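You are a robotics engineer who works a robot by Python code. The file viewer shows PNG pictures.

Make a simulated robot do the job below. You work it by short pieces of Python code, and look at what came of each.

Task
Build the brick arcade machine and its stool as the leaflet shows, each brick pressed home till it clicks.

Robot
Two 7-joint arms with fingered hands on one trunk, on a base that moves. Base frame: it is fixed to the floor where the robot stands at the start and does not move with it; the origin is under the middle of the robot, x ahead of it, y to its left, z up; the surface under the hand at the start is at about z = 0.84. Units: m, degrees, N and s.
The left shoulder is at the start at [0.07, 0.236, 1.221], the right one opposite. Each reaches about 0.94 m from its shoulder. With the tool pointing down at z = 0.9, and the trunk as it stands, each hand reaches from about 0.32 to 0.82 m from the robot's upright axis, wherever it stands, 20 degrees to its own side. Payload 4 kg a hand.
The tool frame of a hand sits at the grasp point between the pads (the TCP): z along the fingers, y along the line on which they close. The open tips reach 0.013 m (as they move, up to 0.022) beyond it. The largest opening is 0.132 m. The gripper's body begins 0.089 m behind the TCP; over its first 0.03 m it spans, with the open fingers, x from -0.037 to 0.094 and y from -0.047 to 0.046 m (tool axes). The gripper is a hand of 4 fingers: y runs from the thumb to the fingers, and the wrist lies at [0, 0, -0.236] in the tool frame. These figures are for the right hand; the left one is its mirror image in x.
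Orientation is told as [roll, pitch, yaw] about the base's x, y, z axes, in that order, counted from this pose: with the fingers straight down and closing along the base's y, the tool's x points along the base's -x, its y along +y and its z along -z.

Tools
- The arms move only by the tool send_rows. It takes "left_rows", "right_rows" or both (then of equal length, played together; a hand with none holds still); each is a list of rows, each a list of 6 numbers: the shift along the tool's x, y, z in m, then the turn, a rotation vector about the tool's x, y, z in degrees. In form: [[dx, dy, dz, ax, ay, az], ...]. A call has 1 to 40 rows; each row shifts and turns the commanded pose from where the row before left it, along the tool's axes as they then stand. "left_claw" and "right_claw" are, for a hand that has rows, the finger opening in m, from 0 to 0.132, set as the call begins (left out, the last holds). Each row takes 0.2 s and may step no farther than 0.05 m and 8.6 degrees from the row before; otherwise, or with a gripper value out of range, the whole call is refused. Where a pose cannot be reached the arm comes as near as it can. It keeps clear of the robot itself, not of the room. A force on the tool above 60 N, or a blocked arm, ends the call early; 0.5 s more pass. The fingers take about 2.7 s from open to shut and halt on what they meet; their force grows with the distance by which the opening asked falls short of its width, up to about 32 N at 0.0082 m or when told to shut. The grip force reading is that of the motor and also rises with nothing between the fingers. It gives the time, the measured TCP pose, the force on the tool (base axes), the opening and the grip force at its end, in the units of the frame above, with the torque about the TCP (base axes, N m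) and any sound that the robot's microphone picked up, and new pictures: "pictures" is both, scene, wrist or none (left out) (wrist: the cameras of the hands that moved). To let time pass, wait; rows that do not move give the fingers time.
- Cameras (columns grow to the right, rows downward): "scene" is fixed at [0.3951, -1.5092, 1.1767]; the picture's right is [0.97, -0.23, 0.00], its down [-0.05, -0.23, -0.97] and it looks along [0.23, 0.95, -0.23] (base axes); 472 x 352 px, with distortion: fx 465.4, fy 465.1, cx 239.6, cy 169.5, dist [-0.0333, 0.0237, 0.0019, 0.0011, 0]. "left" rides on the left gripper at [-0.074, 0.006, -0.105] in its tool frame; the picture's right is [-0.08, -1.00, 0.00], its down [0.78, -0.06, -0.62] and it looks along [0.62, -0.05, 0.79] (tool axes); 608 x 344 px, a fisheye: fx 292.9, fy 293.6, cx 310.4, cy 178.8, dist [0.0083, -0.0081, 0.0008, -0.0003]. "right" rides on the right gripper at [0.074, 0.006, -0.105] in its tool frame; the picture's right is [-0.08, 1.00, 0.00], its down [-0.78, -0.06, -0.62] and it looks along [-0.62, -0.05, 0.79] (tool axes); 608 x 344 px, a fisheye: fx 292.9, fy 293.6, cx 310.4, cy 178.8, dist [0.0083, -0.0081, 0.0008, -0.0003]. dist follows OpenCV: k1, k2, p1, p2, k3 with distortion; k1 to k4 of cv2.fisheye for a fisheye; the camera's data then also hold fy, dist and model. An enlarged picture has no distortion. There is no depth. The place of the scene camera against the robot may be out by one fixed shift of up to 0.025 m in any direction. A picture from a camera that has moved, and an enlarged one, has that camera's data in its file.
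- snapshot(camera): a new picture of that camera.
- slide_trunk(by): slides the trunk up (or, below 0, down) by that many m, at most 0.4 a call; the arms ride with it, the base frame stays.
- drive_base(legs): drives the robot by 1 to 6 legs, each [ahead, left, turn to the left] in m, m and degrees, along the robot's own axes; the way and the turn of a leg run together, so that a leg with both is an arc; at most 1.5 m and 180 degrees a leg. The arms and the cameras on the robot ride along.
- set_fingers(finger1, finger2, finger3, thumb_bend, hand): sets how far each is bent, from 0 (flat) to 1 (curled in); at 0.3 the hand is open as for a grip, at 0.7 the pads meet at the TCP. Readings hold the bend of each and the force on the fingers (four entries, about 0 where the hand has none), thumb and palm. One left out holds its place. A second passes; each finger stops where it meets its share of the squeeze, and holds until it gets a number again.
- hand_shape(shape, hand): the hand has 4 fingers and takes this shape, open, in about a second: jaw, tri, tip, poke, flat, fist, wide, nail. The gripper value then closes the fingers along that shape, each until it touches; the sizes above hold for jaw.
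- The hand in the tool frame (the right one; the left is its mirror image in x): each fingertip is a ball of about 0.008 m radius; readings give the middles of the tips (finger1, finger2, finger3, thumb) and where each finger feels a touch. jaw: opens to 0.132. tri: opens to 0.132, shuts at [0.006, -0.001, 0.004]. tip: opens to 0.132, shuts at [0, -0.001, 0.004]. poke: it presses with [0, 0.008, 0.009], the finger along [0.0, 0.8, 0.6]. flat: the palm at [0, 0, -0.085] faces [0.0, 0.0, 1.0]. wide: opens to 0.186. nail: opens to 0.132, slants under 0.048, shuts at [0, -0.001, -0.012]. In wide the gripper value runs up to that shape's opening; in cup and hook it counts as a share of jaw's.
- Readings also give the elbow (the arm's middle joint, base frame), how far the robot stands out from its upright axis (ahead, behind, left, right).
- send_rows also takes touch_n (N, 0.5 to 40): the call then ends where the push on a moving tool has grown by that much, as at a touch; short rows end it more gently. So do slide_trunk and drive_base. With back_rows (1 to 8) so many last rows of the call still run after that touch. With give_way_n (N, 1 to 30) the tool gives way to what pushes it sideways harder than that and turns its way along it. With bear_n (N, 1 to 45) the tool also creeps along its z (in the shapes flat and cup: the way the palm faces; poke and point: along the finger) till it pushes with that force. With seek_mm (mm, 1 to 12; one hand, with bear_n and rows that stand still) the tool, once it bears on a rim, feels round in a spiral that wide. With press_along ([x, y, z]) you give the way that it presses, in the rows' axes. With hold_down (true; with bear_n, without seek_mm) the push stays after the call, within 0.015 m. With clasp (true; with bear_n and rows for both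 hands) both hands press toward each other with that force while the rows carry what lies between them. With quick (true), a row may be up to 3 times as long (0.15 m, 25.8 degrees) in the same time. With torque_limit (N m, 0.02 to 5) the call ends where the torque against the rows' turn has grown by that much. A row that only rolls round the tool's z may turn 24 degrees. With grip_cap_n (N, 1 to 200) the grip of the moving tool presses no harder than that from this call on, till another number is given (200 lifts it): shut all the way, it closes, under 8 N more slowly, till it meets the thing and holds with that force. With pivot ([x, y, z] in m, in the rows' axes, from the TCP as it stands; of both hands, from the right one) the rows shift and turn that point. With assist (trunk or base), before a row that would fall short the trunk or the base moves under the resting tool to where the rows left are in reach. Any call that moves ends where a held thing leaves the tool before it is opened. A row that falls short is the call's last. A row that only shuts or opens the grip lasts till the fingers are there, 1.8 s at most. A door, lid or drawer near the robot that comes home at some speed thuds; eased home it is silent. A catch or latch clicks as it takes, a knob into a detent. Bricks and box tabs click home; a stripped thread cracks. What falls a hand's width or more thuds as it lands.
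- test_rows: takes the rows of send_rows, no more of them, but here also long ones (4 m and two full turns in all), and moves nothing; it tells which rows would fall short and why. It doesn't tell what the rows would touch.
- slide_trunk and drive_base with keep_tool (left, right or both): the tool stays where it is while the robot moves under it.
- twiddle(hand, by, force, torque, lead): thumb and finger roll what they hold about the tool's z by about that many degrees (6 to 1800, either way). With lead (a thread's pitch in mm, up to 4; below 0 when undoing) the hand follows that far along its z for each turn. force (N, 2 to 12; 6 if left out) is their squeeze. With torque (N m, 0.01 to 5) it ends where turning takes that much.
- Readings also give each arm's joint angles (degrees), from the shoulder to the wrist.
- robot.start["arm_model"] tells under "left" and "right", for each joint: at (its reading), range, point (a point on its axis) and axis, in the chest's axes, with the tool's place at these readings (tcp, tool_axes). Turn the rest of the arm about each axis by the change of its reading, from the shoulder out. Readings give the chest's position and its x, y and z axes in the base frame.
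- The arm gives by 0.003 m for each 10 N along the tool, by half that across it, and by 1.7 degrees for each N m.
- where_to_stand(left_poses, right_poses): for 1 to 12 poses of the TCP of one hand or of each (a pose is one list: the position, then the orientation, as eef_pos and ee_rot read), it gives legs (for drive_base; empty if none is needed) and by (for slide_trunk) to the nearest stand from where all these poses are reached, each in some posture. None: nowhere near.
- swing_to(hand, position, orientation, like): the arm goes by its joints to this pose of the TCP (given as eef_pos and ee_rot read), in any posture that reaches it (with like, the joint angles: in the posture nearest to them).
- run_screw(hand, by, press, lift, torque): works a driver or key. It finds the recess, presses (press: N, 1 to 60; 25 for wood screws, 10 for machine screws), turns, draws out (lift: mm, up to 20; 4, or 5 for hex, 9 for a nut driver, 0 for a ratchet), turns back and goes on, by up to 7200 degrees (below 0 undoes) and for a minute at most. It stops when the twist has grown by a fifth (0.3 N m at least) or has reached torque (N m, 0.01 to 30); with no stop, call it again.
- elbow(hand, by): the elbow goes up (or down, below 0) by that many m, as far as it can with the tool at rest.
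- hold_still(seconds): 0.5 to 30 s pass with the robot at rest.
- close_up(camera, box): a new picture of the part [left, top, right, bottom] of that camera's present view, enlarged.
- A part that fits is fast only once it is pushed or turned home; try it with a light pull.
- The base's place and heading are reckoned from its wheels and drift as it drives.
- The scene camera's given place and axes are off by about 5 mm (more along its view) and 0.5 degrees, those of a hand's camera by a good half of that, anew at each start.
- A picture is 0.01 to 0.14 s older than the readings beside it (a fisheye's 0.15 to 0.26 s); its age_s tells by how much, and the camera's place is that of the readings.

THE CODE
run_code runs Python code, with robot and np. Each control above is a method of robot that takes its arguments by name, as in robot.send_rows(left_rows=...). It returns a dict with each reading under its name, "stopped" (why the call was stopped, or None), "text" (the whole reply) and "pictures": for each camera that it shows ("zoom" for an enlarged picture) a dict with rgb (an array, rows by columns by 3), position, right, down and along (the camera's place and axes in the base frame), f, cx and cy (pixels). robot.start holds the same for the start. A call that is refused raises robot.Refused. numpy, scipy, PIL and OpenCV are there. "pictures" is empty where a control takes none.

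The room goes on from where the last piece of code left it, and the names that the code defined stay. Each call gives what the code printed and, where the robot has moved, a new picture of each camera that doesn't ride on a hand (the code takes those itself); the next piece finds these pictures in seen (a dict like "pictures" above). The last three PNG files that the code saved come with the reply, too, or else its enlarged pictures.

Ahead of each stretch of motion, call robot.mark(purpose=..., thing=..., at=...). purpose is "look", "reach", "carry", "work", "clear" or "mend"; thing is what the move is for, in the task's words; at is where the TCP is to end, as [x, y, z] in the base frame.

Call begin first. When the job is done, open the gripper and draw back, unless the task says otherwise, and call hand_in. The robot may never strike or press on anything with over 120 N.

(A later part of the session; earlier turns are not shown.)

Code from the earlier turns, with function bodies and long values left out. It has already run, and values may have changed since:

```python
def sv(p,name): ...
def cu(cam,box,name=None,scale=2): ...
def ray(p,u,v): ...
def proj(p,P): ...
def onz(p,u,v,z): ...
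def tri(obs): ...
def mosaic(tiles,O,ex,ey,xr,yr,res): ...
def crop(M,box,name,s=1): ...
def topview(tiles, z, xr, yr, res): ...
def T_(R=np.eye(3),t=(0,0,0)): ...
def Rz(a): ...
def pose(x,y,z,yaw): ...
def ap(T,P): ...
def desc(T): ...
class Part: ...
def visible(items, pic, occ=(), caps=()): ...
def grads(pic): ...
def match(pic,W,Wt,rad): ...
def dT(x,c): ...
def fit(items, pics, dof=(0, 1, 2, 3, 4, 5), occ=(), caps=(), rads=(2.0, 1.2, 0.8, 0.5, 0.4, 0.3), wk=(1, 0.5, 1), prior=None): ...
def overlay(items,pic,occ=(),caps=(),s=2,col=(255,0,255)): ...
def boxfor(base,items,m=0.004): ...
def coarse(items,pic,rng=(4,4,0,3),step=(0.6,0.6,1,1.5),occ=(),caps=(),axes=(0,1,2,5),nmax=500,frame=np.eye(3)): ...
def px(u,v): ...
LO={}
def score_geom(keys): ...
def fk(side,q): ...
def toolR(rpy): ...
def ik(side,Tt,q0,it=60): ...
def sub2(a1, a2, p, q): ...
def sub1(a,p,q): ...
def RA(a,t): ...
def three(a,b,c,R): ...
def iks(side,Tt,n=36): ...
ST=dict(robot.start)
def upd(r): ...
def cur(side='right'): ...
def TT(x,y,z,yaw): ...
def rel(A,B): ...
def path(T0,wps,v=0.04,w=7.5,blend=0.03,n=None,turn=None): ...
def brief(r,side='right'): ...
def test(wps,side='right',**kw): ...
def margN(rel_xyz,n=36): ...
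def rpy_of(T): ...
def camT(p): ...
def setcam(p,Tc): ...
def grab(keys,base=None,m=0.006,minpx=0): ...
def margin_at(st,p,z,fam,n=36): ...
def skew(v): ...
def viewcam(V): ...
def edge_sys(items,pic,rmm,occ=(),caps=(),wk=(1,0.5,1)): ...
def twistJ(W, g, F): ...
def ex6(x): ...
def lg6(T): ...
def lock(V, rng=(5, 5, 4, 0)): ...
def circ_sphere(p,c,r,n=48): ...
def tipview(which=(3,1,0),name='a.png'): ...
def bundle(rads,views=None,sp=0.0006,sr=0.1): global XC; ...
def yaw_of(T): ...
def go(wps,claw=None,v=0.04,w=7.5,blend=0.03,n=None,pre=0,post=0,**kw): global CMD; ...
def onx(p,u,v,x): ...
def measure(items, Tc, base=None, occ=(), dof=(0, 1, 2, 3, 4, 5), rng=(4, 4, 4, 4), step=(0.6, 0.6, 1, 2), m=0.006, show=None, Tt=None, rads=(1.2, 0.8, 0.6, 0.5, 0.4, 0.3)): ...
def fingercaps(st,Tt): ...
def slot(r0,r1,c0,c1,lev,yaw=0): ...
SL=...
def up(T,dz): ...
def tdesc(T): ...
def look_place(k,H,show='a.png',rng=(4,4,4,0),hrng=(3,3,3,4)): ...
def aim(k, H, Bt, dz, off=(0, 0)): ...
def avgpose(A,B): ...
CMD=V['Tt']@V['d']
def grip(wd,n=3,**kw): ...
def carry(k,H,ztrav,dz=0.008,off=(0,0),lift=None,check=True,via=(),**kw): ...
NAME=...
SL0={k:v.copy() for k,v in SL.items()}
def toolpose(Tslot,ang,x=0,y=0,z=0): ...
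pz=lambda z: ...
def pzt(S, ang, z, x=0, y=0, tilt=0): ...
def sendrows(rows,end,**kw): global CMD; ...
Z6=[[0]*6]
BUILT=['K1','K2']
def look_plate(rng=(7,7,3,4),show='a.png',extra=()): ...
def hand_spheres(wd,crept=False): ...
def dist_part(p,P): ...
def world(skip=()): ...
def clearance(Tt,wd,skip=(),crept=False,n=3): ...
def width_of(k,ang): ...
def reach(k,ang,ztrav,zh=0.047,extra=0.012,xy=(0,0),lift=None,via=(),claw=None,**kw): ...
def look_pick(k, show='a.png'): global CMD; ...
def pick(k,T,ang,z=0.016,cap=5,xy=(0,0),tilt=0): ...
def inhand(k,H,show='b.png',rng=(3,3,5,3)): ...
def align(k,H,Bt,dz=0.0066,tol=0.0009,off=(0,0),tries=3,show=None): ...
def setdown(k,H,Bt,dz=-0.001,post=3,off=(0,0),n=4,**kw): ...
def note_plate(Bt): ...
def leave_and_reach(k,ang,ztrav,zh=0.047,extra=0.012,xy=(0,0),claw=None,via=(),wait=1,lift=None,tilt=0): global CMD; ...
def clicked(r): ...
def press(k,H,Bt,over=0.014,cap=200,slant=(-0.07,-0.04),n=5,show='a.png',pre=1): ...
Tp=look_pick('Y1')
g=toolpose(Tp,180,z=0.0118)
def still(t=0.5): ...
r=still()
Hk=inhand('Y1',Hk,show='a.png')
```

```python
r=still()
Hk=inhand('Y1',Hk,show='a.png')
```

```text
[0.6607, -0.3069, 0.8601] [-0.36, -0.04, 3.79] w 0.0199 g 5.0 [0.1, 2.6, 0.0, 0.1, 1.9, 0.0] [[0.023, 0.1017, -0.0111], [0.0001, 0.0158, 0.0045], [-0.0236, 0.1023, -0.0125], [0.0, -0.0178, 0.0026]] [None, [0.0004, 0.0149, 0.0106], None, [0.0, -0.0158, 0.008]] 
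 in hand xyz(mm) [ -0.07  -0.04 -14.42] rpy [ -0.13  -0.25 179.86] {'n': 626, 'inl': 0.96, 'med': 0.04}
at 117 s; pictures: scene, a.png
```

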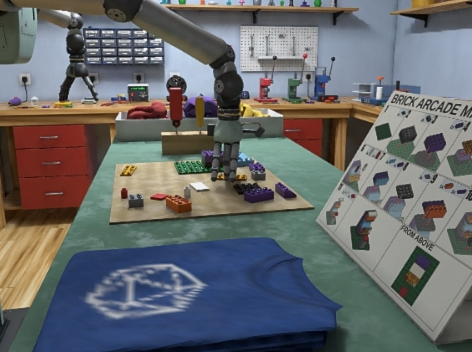

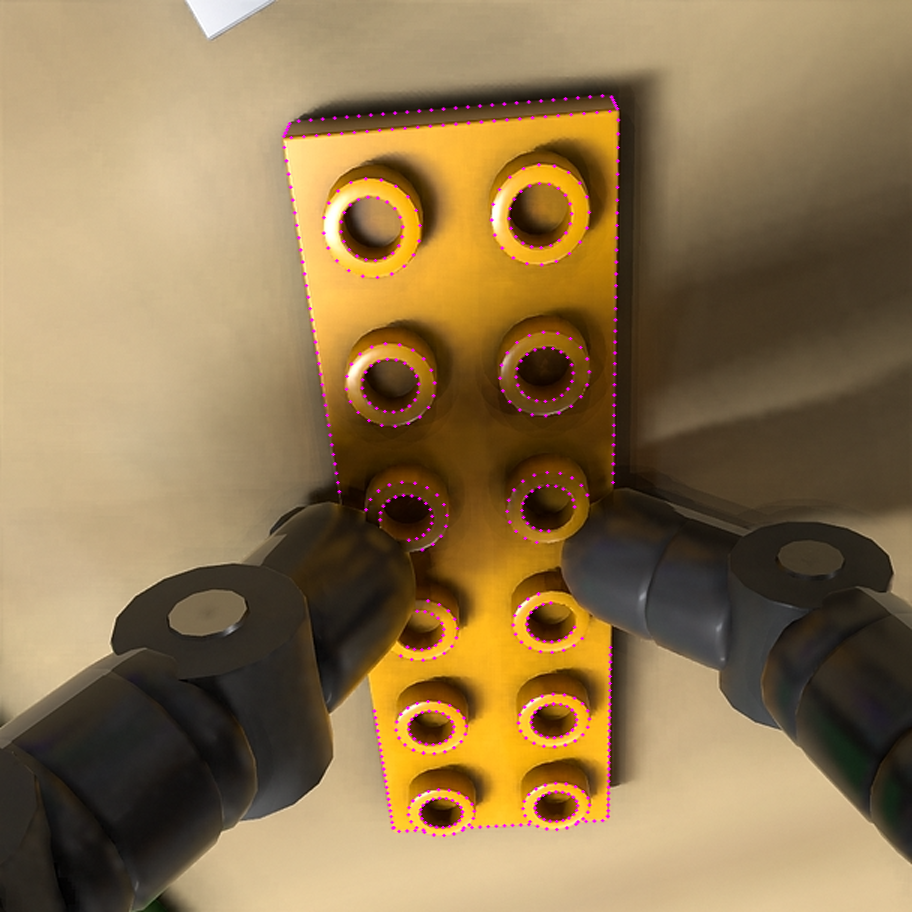

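```python
robot.mark(purpose='carry',thing=NAME['Y1'],at=(LO['BP']@SL['Y1'])[:3,3].tolist())
r=go([up(CMD,0.02)],v=0.007,post=2);print(r['right_mean force'],r['right_finger forces'],r['right_fingertips'],r.get('right_touch'))
Hk=inhand('Y1',Hk,show='a.png')
z=cu('scene',[190,140,269,199],'b.png',2)
```

```text
t 118.8 stop None | [0.6617, -0.3088, 0.8791] [0.1, -0.2, 159.6] F [-0.5, 0.3, -0.3] M [0.03, 0.02, 0.03] w 0.0162 g 5.3
   > right joints allow a turn about the tool's z of: [340.0, -60.0]
[-0.23, 0.14, -0.34] [0.0, 2.3, 0.0, 0.0, 2.5, 0.0] [[0.0236, 0.0853, 0.0004], [0.0, 0.0144, 0.0049], [-0.0235, 0.0822, 0.0007], [-0.0004, -0.0171, 0.0026]] [None, [-0.0002, 0.013, 0.0139], None, [-0.0002, -0.0192, 0.0132]]
 in hand xyz(mm) [  0.04  -2.49 -15.41] rpy [  -1.83   -0.32 -179.94] {'n': 609, 'inl': 0.95, 'med': 0.04}
at 119 s; pictures: scene, a.png, b.png
```

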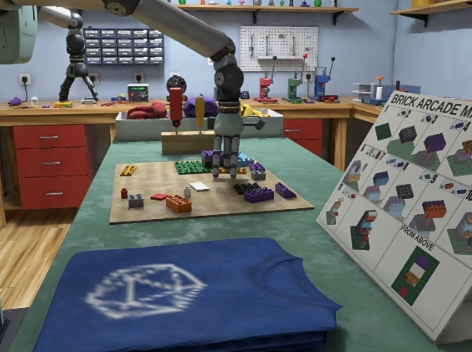

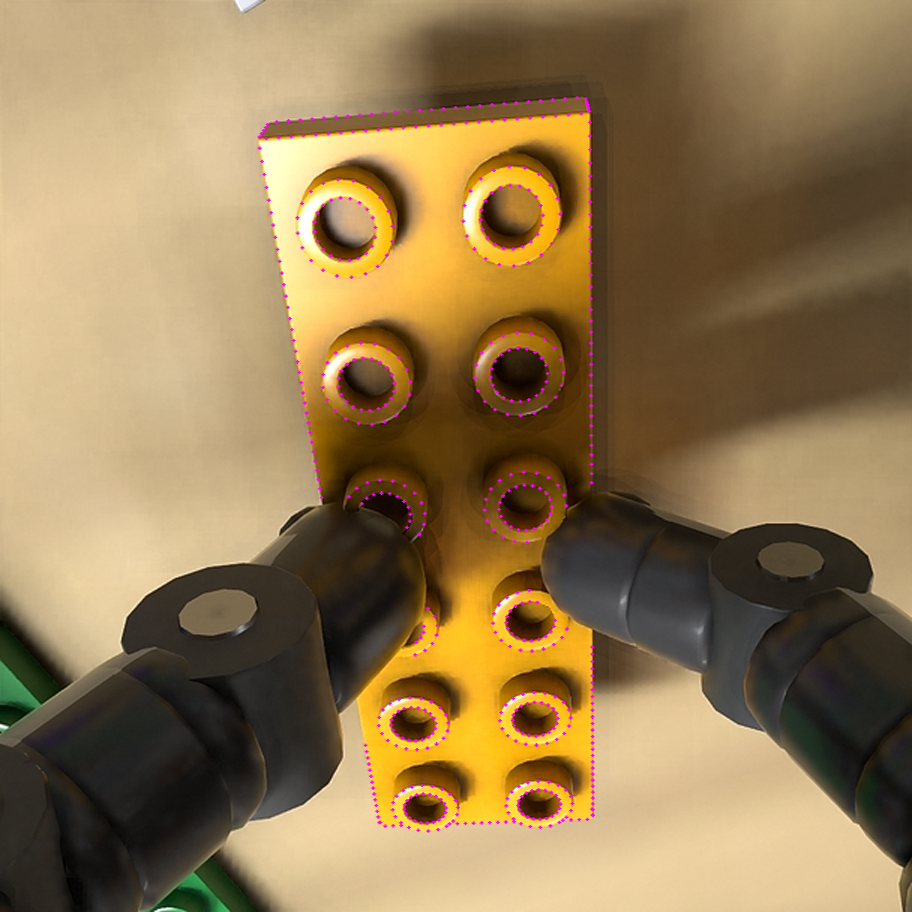

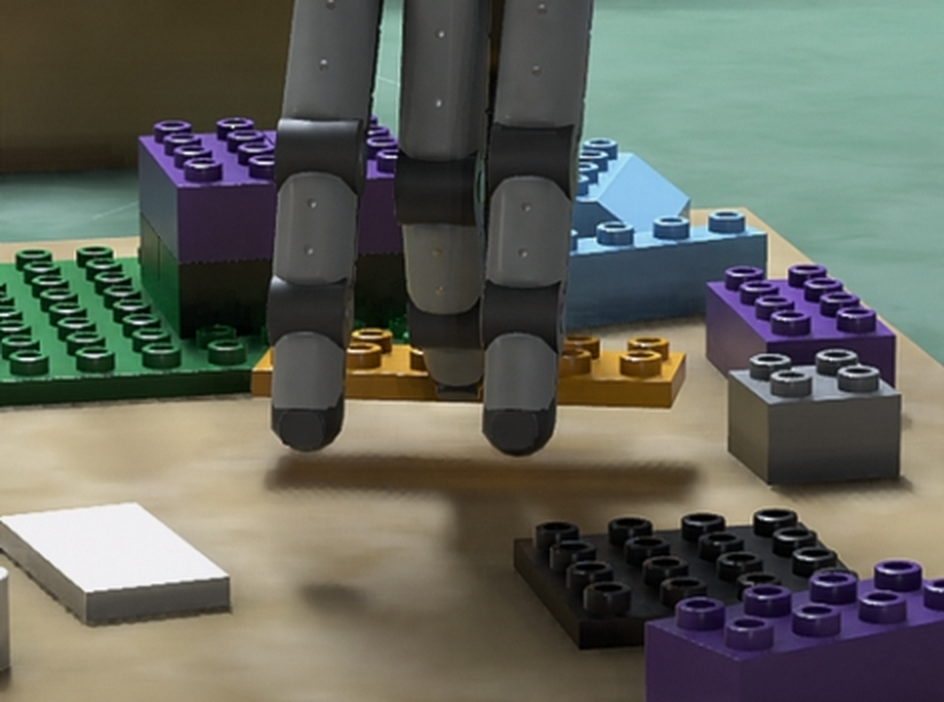

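```python
r=carry('Y1',Hk,0.926,dz=0.010,v=0.03)
print(r['right_finger forces'],r.get('right_touch'))
Hk,Bt,E=look_place('Y1',Hk,hrng=(3,3,4,3))
```

```text
t 121.1 stop None | [0.632, -0.1542, 0.9149] [-2.0, -0.1, 179.8] F [0.9, 0.1, -0.1] M [0.03, 0.02, 0.02] w 0.0156 g 4.9
   > right joints allow a turn about the tool's z of: [310.0, -60.0]
[0.0, 1.9, 0.1, 0.0, 1.9, 0.1] [None, [-0.0007, 0.0114, 0.0121], None, [0.0, -0.0195, 0.0138]]
 in hand xyz(mm) [ -0.1   -3.22 -15.41] rpy [  -2.1    -0.42 -179.98] {'n': 594, 'inl': 0.95, 'med': 0.039}
 plate xyz(mm) [ 613.67 -165.65  846.03] rpy [ 0.02 -0.25 -0.13] {'n': 1541, 'inl': 0.82, 'med': 0.065}
 brick vs slot xyz(mm) [ 2.62 -0.74  8.69] rpy [-0.12 -0.08 -0.07]
at 121 s; pictures: scene, a.png
```

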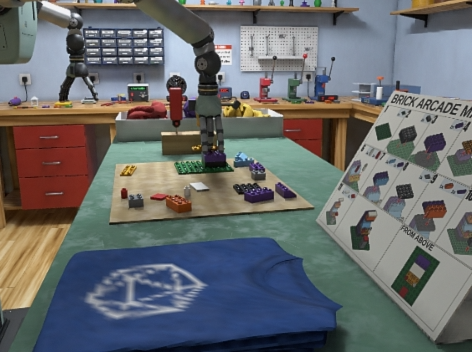

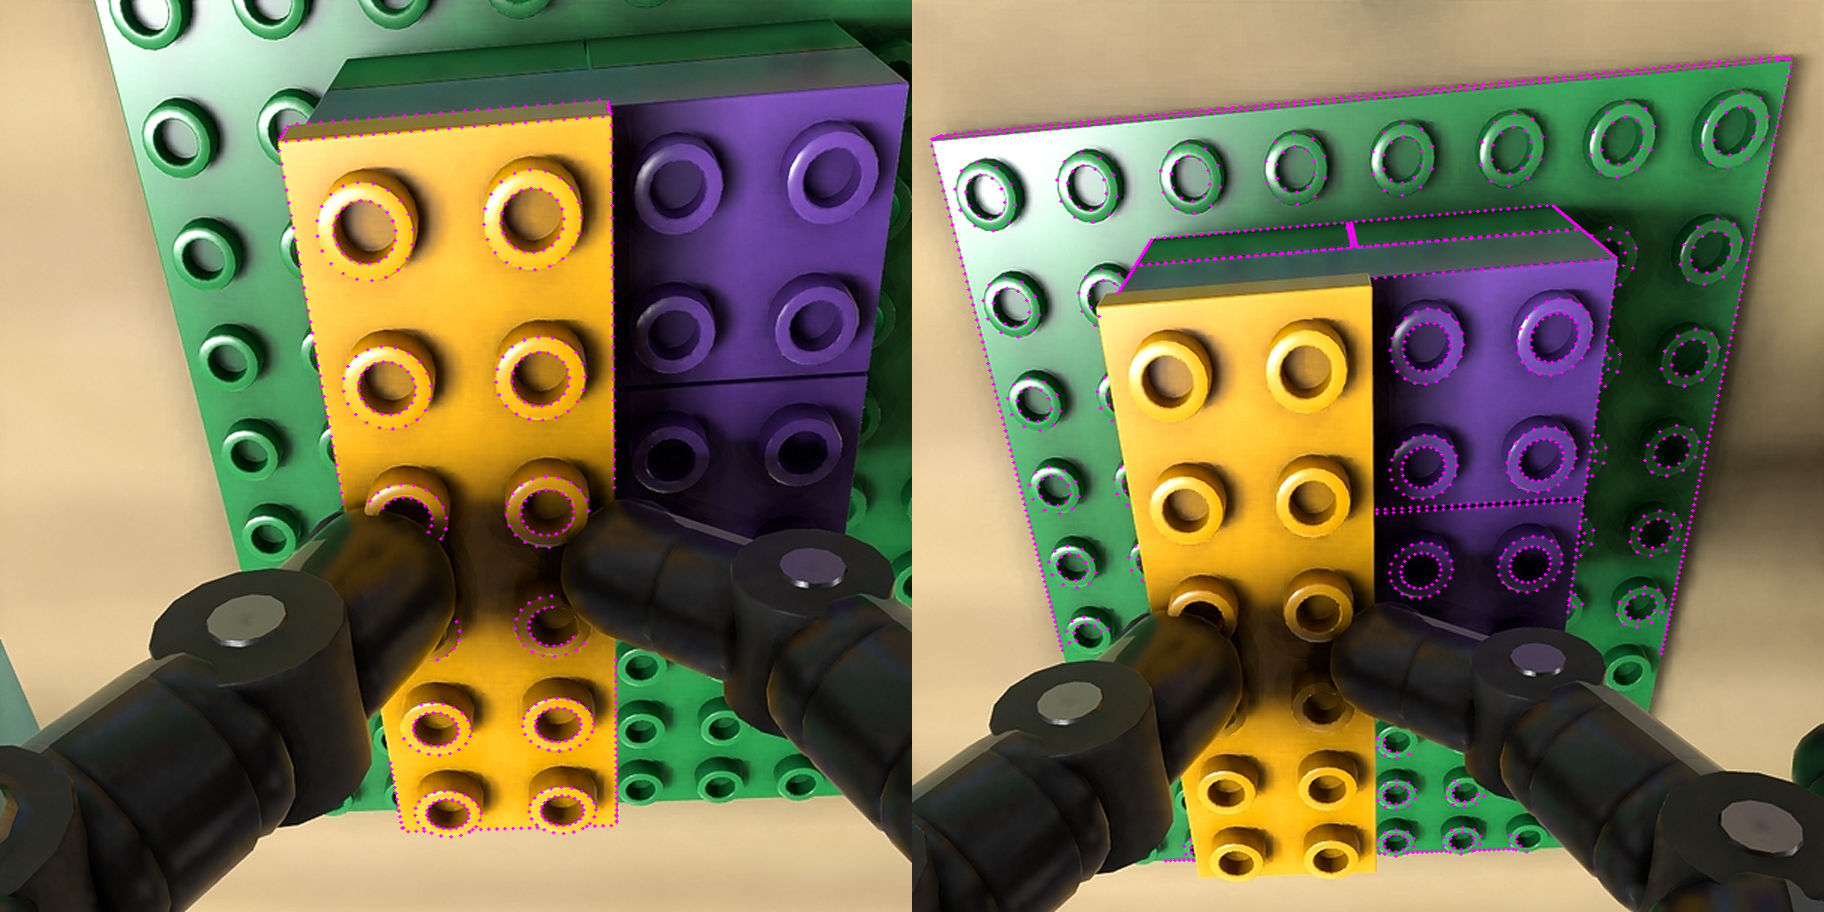

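```python
Hk,Bt,E=align('Y1',Hk,Bt)
Sfree=CMD@Bt@SL['Y1']
r=setdown('Y1',Hk,Bt,dz=0.001,post=2,n=3)
Hk,Bt,E=look_place('Y1',Hk,hrng=(2,2,4,2))
```

```text
t 122.2 stop None | [0.629, -0.1532, 0.9116] [-2.0, -0.3, 179.6] F [-0.2, 0.7, -1.0] M [0.04, 0.01, -0.03] w 0.0152 g 5.0
   > right joints allow a turn about the tool's z of: [310.0, -60.0]
 in hand xyz(mm) [ -0.12  -3.41 -15.63] rpy [  -1.51   -0.43 -179.94] {'n': 584, 'inl': 0.96, 'med': 0.036}
 plate xyz(mm) [ 613.28 -166.26  845.  ] rpy [-0.02 -0.03 -0.29] {'n': 1543, 'inl': 0.81, 'med': 0.062}
 brick vs slot xyz(mm) [-0.28  1.08  6.3 ] rpy [ 0.51 -0.11 -0.07]
t 123.3 stop None | [0.6298, -0.1543, 0.9151] [-1.3, -0.4, 179.7] F [0.7, -0.7, 0.4] M [0.03, 0.0, 0.02] w 0.0152 g 5.5
   > right joints allow a turn about the tool's z of: [310.0, -60.0]
 in hand xyz(mm) [ -0.11  -3.42 -15.67] rpy [  -1.54   -0.27 -179.95] {'n': 584, 'inl': 0.96, 'med': 0.04}
 plate xyz(mm) [ 613.31 -166.5   847.79] rpy [-0.15 -0.09 -0.17] {'n': 1564, 'inl': 0.82, 'med': 0.06}
 brick vs slot xyz(mm) [ 0.54 -0.11  6.93] rpy [-0.09  0.21 -0.08]
t 124.4 stop None | [0.6284, -0.1555, 0.9102] [-1.4, -0.4, 179.7] F [0.2, -0.5, 5.4] M [-0.02, 0.03, -0.01] w 0.0157 g 4.7
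   > right joints allow a turn about the tool's z of: [310.0, -60.0]
  mean [-0.4, -0.99, 4.47] ff [0.0, 4.6, 0.0, 0.1, 4.5, 0.1] [-0.0004, 0.0132, 0.0038] [0.0001, -0.0159, 0.0035]
 in hand xyz(mm) [ -0.54  -3.36 -15.62] rpy [  -1.37   -1.43 -179.88] {'n': 581, 'inl': 0.97, 'med': 0.041}
 plate xyz(mm) [ 612.7  -167.87  846.62] rpy [-0.11 -0.01 -0.11] {'n': 1570, 'inl': 0.82, 'med': 0.063}
 brick vs slot xyz(mm) [0.13 0.04 3.28] rpy [ 0.15 -1.03 -0.11]
at 124 s; pictures: scene, a.png
```

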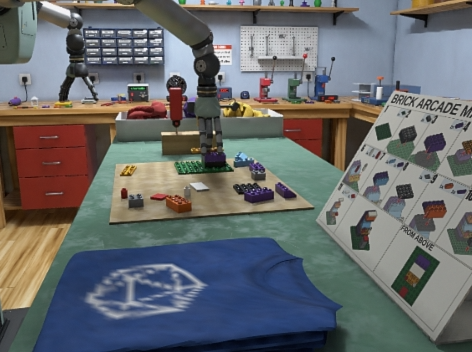

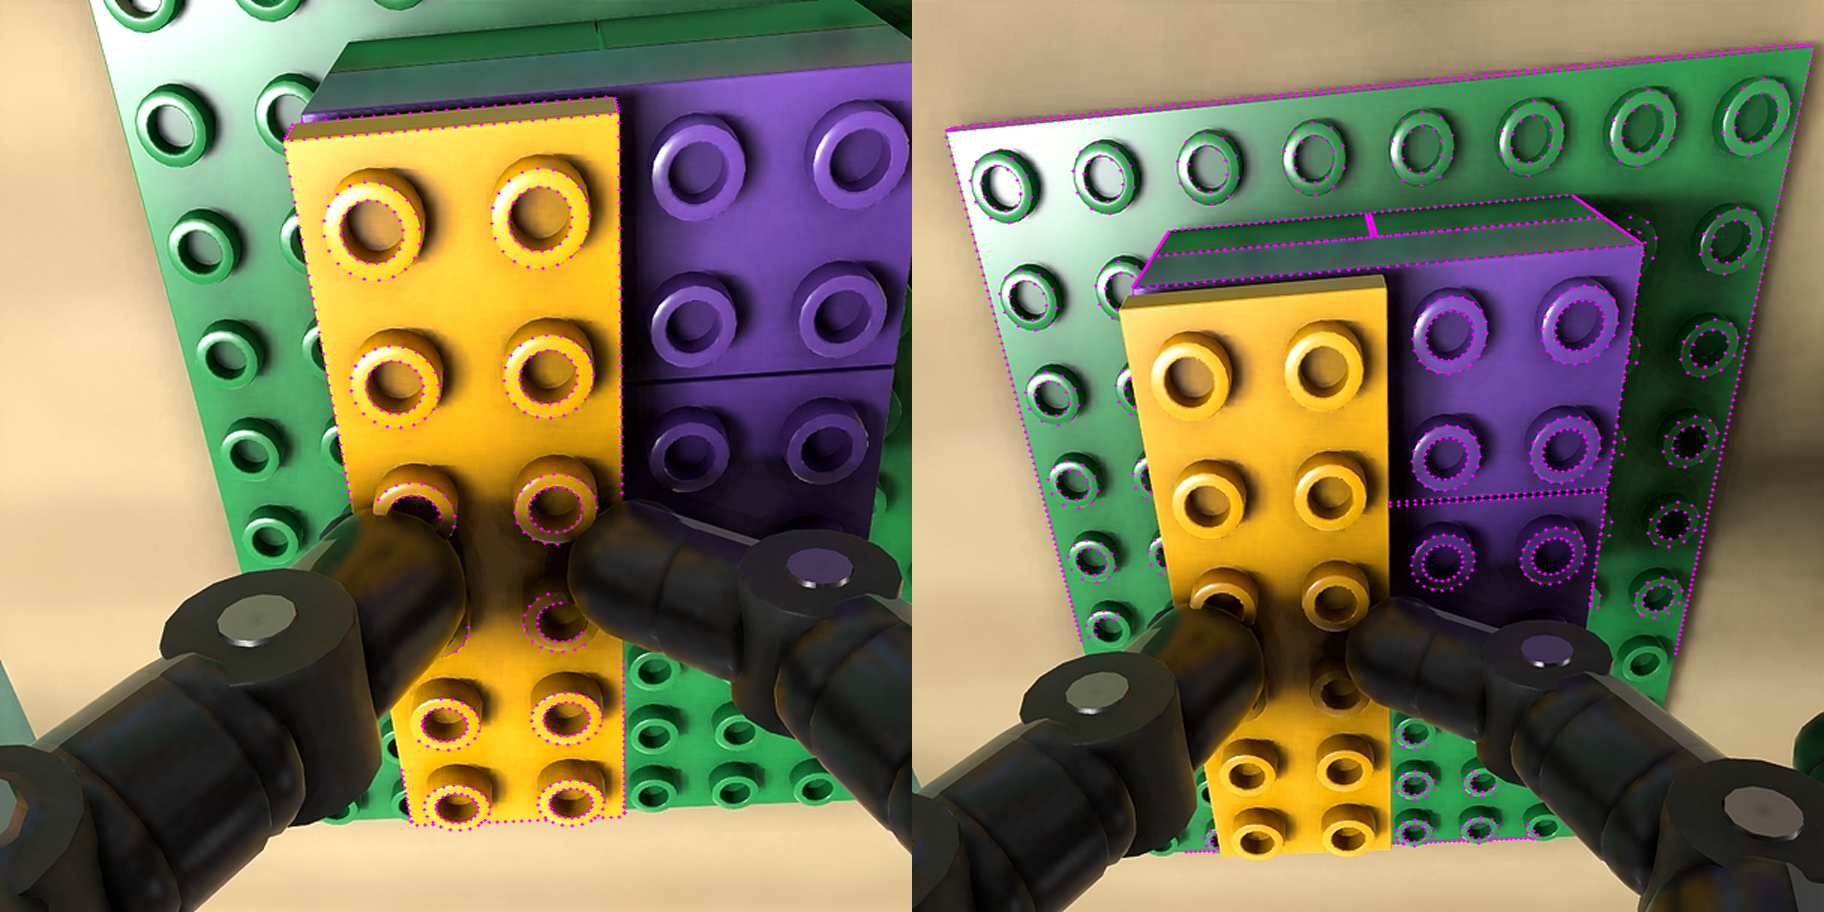

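```python
note_plate(Bt);BUILT.append('Y1');SL['Y1']=SL0['Y1']@T_(t=(0,0,0.0033))
a=up(CMD,0.0022);h=up(a,0.018)
robot.mark(purpose='clear',thing=NAME['Y1'],at=h[:3,3].tolist())
r=sendrows(path(CMD,[a],n=1)+Z6*2+path(a,[h],n=2),h,right_claw=0.042)
r=reach('Y2',90,0.93,zh=0.034)
print(ST['right_joint angles'])
Tp=look_pick('Y2')
z=cu('scene',[170,125,249,184],'b.png',2)
```

```text
t 125.9 stop None | [0.6279, -0.1543, 0.9287] [-1.4, -0.4, 179.7] F [0.1, -0.5, 0.6] M [0.01, 0.01, 0.0] w 0.0422 g 0.0
   > right joints allow a turn about the tool's z of: [310.0, -60.0]
  mean None ff [0.1, 0.1, 0.1, 0.0, 0.0, 0.0] [-0.0002, 0.0291, 0.0051] [0.0001, -0.0309, 0.0035]
t 128.1 stop None | [0.3941, -0.1643, 0.8781] [0.0, -0.1, 170.3] F [0.3, 0.4, -0.1] M [0.0, -0.01, -0.02] w 0.1079 g 0.0
   > right joints allow a turn about the tool's z of: [260.0, -90.0]
[89.2, 35.3, -120.4, 118.2, -62.4, -14.7, -90.8]
 part xyz(mm) [ 395.44 -164.43  847.34] rpy [ 0.    0.   80.18] {'n': 779, 'inl': 0.95, 'med': 0.049} moved [ 0.7 -0.9  1. ]
at 128 s; pictures: scene, a.png, b.png
```

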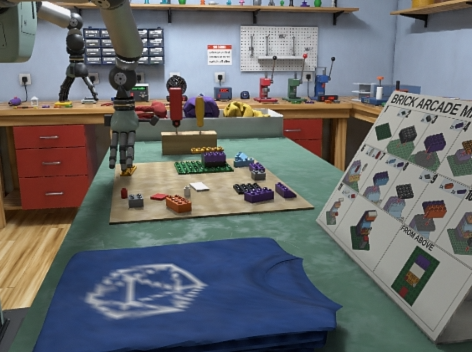

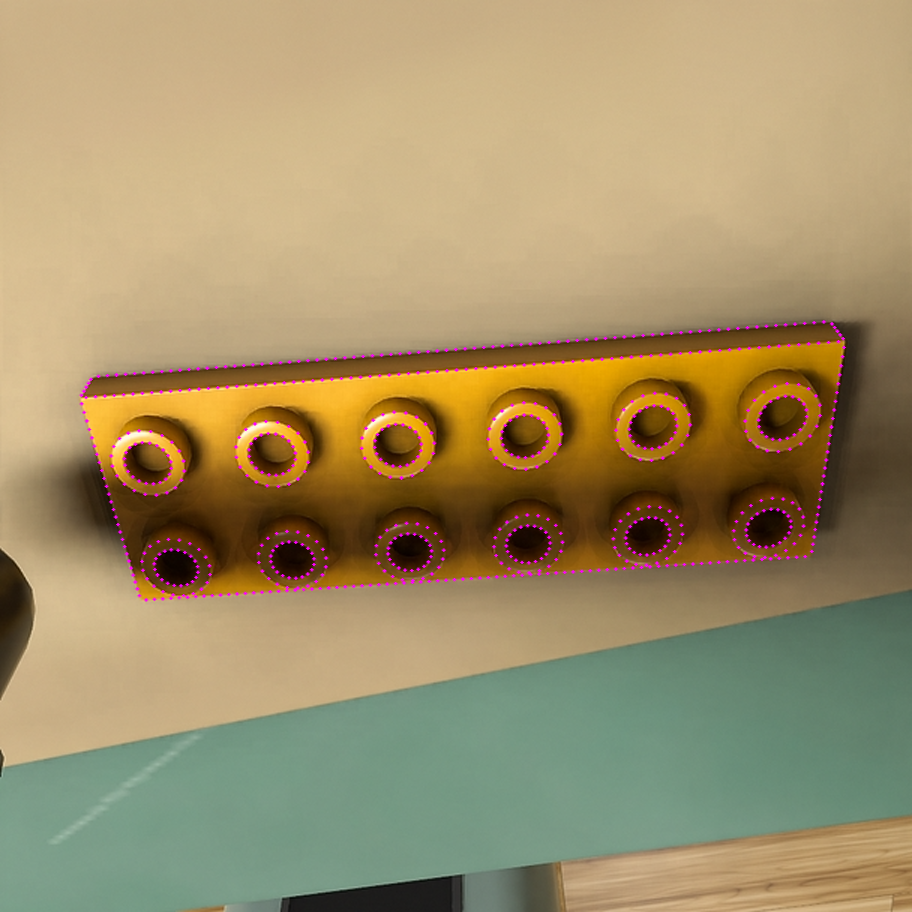

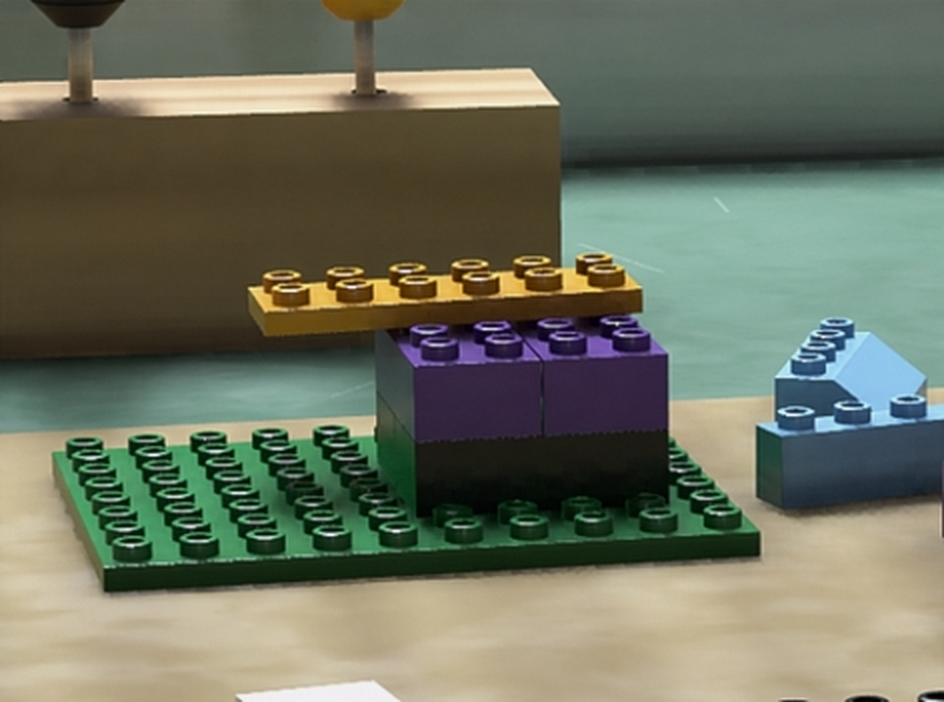

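```python
g=toolpose(Tp,90,z=0.0126)
r=sendrows(path(CMD,[g],v=0.007)+Z6*2,g)
r=grip(0.0,n=1,grip_cap_n=5)
Hk=inhand('Y2',np.linalg.inv(CMD)@Tp,show='a.png')
```

```text
t 129.4 stop None | [0.3966, -0.1648, 0.8609] [0.0, -0.1, 170.3] F [1.0, 1.0, -0.1] M [0.03, -0.02, 0.01] w 0.1079 g 0.1
   > right joints allow a turn about the tool's z of: [270.0, -90.0]
  mean [-0.38, 0.23, 0.0] ff [0.0, 0.0, 0.0, 0.1, 0.0, 0.0] [0.0002, 0.0619, 0.0047] [-0.0008, -0.0633, 0.0036]
t 131.3 stop None | [0.3963, -0.1637, 0.8618] [0.0, 0.0, 170.3] F [0.1, 0.0, 2.2] M [-0.01, 0.02, 0.06] w 0.0865 g 4.7
   > right joints allow a turn about the tool's z of: [270.0, -90.0]
  mean [-0.13, -0.18, 0.49] ff [0.0, 3.3, 0.0, 0.0, 3.2, 0.0] [[0.0225, 0.0961, -0.007], [0.0005, 0.0511, 0.005], [-0.0223, 0.0913, -0.0031], [-0.0004, -0.0541, 0.0035]] [None, [0.0002, 0.0478, 0.0106], None, [-0.0009, -0.048, 0.0095]]
 in hand xyz(mm) [  1.32  -0.63 -15.4 ] rpy [  0.05   0.11 -90.01] {'n': 748, 'inl': 0.94, 'med': 0.054}
at 131 s; pictures: scene, a.png
```

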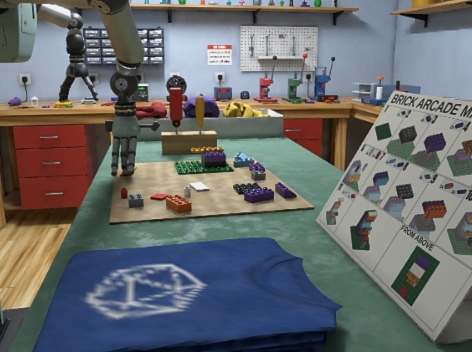

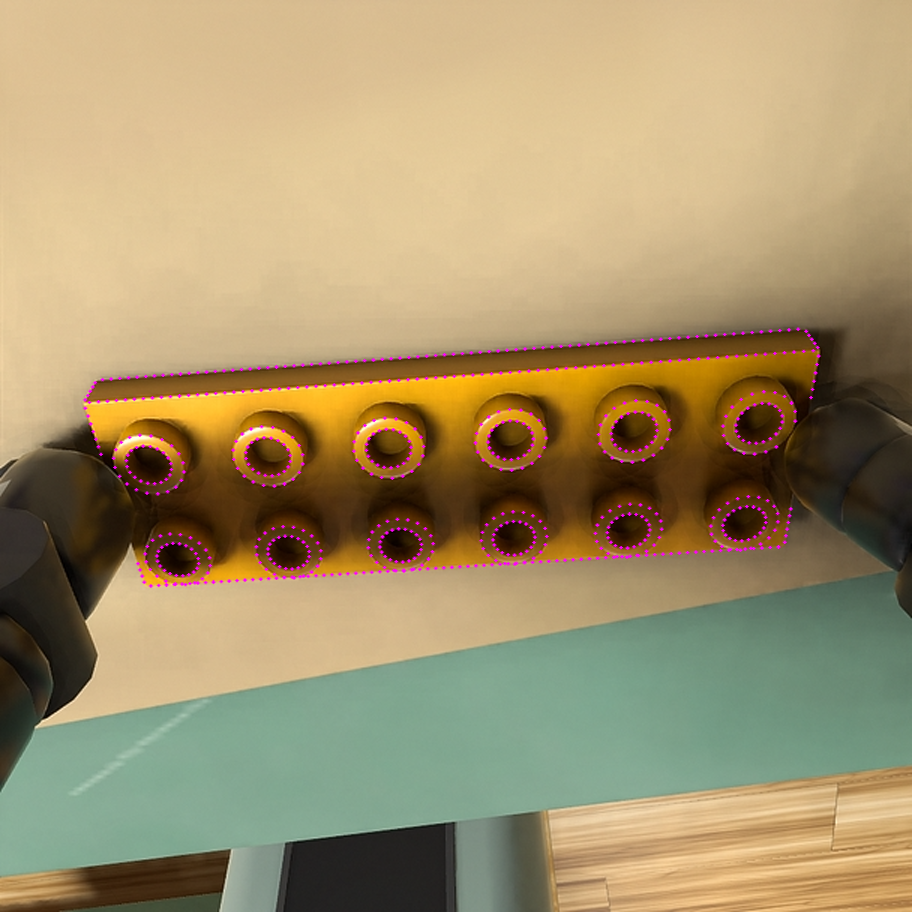

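```python
robot.mark(purpose='carry',thing=NAME['Y2'],at=(LO['BP']@SL['Y2'])[:3,3].tolist())
r=go([up(CMD,0.009)],v=0.005,post=3);print(r['right_mean force'],r['right_finger forces'],r['right_fingertips'],r.get('right_touch'))
Hk=inhand('Y2',Hk,show='a.png',rng=(3,3,8,3))
```

```text
t 132.7 stop None | [0.3966, -0.1641, 0.8682] [0.0, -0.1, 170.3] F [1.1, 0.0, -0.6] M [-0.04, -0.02, -0.03] w 0.0686 g 4.9
   > right joints allow a turn about the tool's z of: [270.0, -90.0]
[-0.07, 0.16, 0.25] [0.0, 1.6, 0.1, 0.1, 2.1, 0.0] [[0.0233, 0.0827, 0.0023], [0.0004, 0.0398, 0.0047], [-0.0235, 0.0869, 0.0006], [0.0001, -0.0461, 0.0045]] [None, [-0.0001, 0.0406, 0.0139], None, [0.0011, -0.0495, 0.0132]]
 in hand xyz(mm) [  1.58  -4.02 -22.74] rpy [  0.83   2.26 -90.25] {'n': 641, 'inl': 0.49, 'med': 0.049}
at 133 s; pictures: scene, a.png
```

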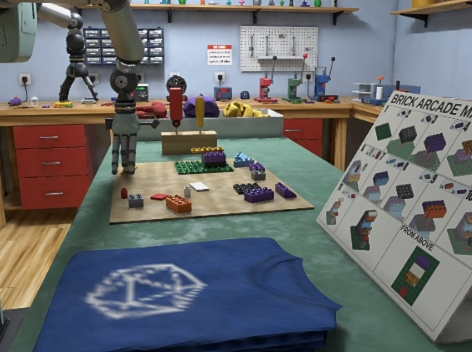

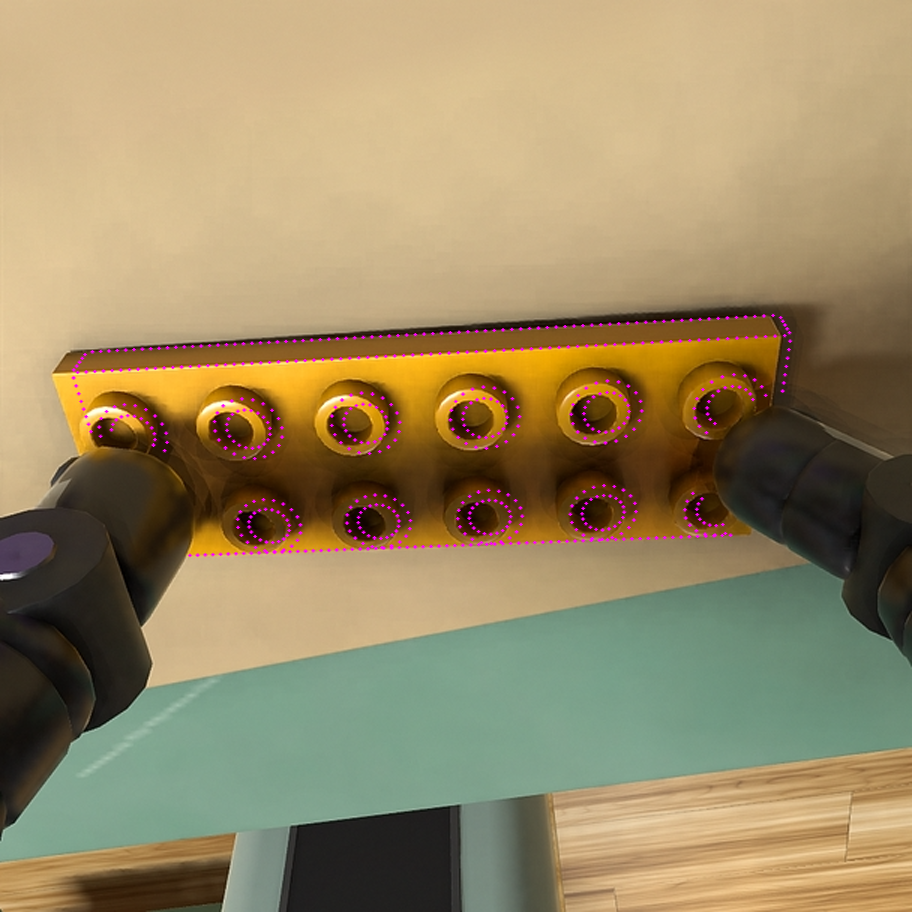

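```python
Hk=inhand('Y2',T_(t=(0,-0.002,-0.001))@Hk,show='a.png',rng=(3,4,5,3))
z=cu('scene',[100,140,179,199],'b.png',2)
r=still();Hk=inhand('Y2',Hk,show=None)
```

```text
in hand xyz(mm) [  0.51  -5.92 -21.04] rpy [ -0.23   2.32 -90.3 ] {'n': 645, 'inl': 0.93, 'med': 0.053}
[0.3965, -0.1641, 0.8682] [-0.04, -0.01, 0.09] w 0.0686 g 5.1 [0.1, 1.7, 0.1, 0.0, 2.1, 0.0] [[0.0233, 0.0827, 0.0023], [0.0004, 0.0398, 0.0047], [-0.0235, 0.0869, 0.0006], [0.0001, -0.0461, 0.0045]] [None, [-0.0006, 0.0405, 0.0138], None, [0.0003, -0.0499, 0.0127]] 
 in hand xyz(mm) [  0.47  -5.89 -21.06] rpy [ -0.31   2.31 -90.28] {'n': 645, 'inl': 0.91, 'med': 0.051}
at 133 s; pictures: scene, a.png, b.png
```

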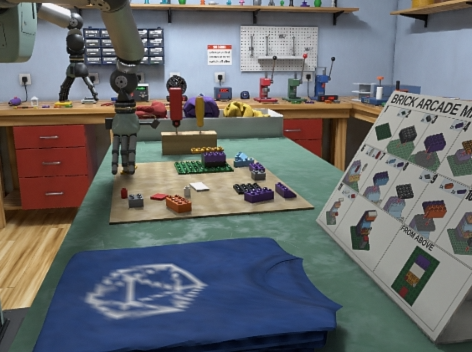

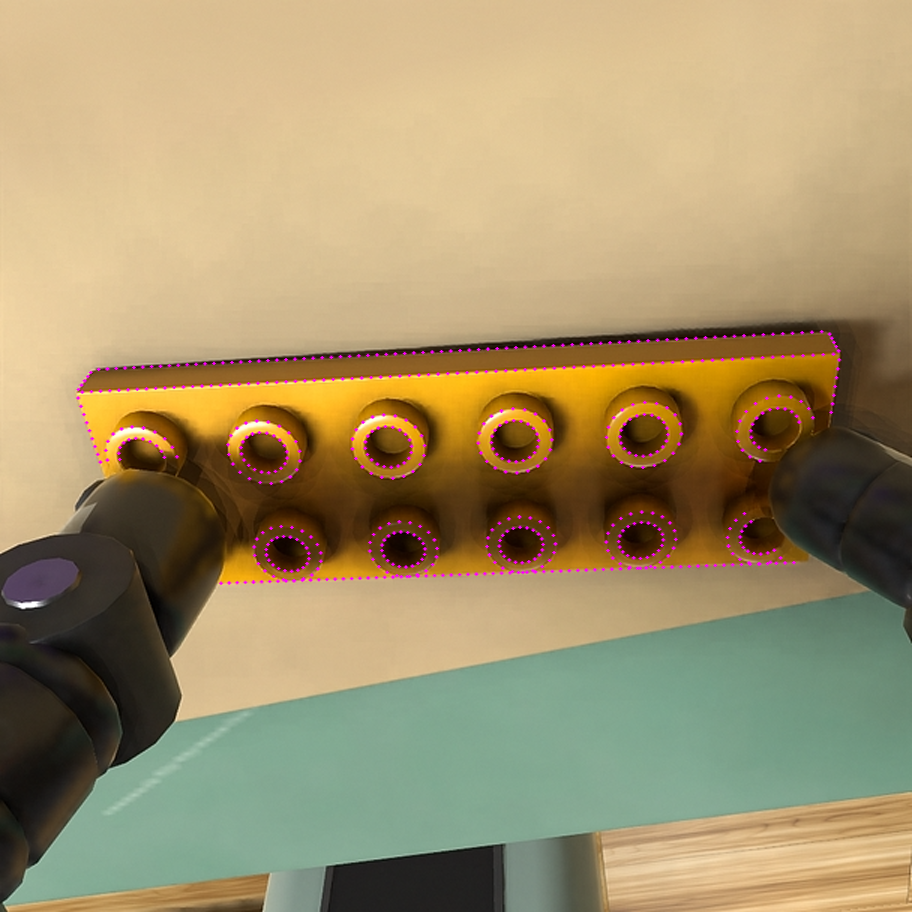

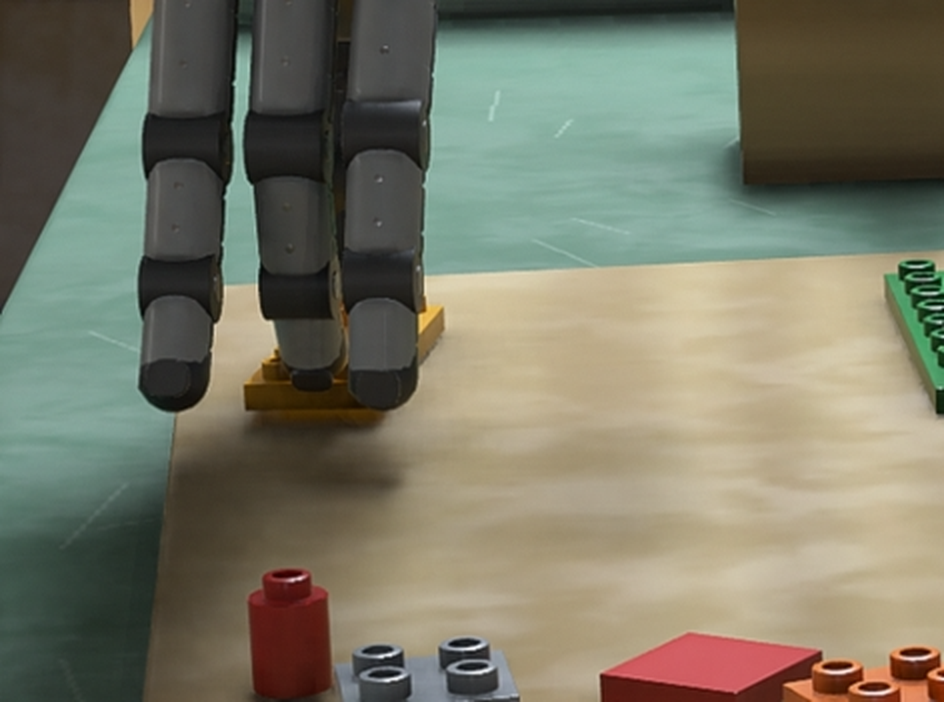

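```python
r=go([up(CMD,0.012)],v=0.006,post=3);print(r['right_mean force'],r['right_finger forces'],r['right_fingertips'],r.get('right_touch'))
Hk=inhand('Y2',Hk,show='a.png',rng=(3,4,8,3))
```

```text
t 134.7 stop None | [0.3974, -0.1628, 0.8815] [0.0, -0.1, 170.3] F [0.9, 0.2, -0.5] M [-0.01, -0.03, 0.0] w 0.0686 g 5.3
   > right joints allow a turn about the tool's z of: [260.0, -90.0]
[-0.15, -0.49, -0.16] [0.1, 1.6, 0.1, 0.1, 2.1, 0.1] [[0.0233, 0.0827, 0.0023], [0.0004, 0.0398, 0.0047], [-0.0235, 0.0869, 0.0006], [0.0001, -0.0461, 0.0045]] [None, [0.0001, 0.0407, 0.0148], None, [0.001, -0.0499, 0.0129]]
 in hand xyz(mm) [  0.57  -5.9  -21.07] rpy [ -0.06   2.29 -90.28] {'n': 645, 'inl': 0.95, 'med': 0.05}
at 135 s; pictures: scene, a.png
```

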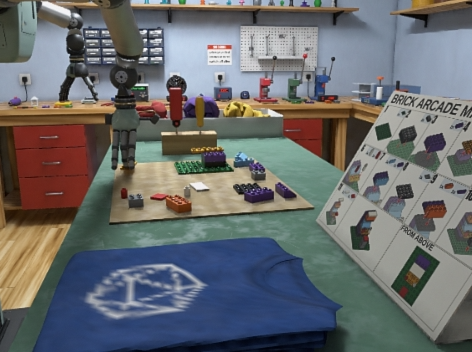

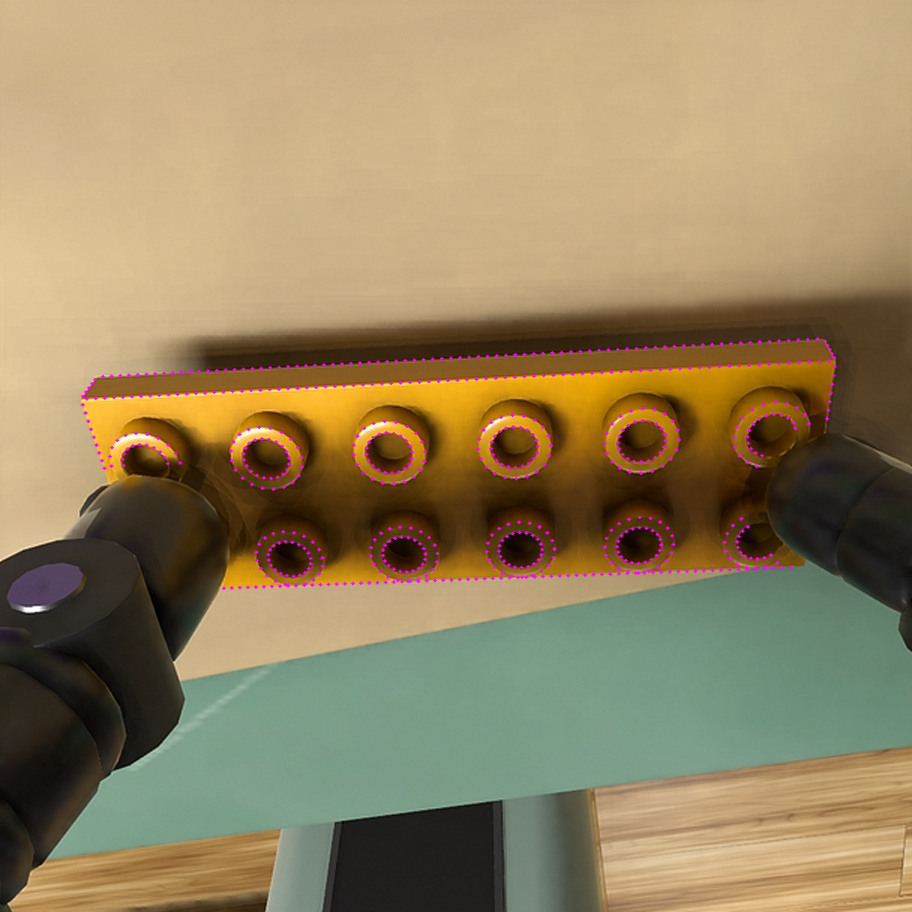

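```python
CMD=cur()
r=carry('Y2',Hk,0.936,dz=0.011,off=(0,-0.005),v=0.03,w=7)
print(r['right_finger forces'],r.get('right_touch'))
Hk,Bt,E=look_place('Y2',Hk,hrng=(3,3,4,3))
```

```text
t 138.4 stop None | [0.6211, -0.1927, 0.9245] [-2.6, 0.0, 90.0] F [0.0, 0.6, 0.1] M [0.03, 0.01, -0.01] w 0.0686 g 4.9
   > right joints allow a turn about the tool's z of: [220.0, -150.0]
[0.0, 1.7, 0.1, 0.0, 2.1, 0.0] [None, [0.0002, 0.0404, 0.0139], None, [0.0001, -0.05, 0.0129]]
 in hand xyz(mm) [  0.63  -5.95 -21.24] rpy [ -0.18   2.11 -90.4 ] {'n': 645, 'inl': 0.93, 'med': 0.035}
 plate xyz(mm) [ 611.64 -166.6   846.24] rpy [ 0.09 -0.05 -0.11] {'n': 1874, 'inl': 0.72, 'med': 0.091}
 brick vs slot xyz(mm) [ 0.47 -9.34 12.54] rpy [-0.25 -0.44 -0.28]
at 138 s; pictures: scene, a.png
```

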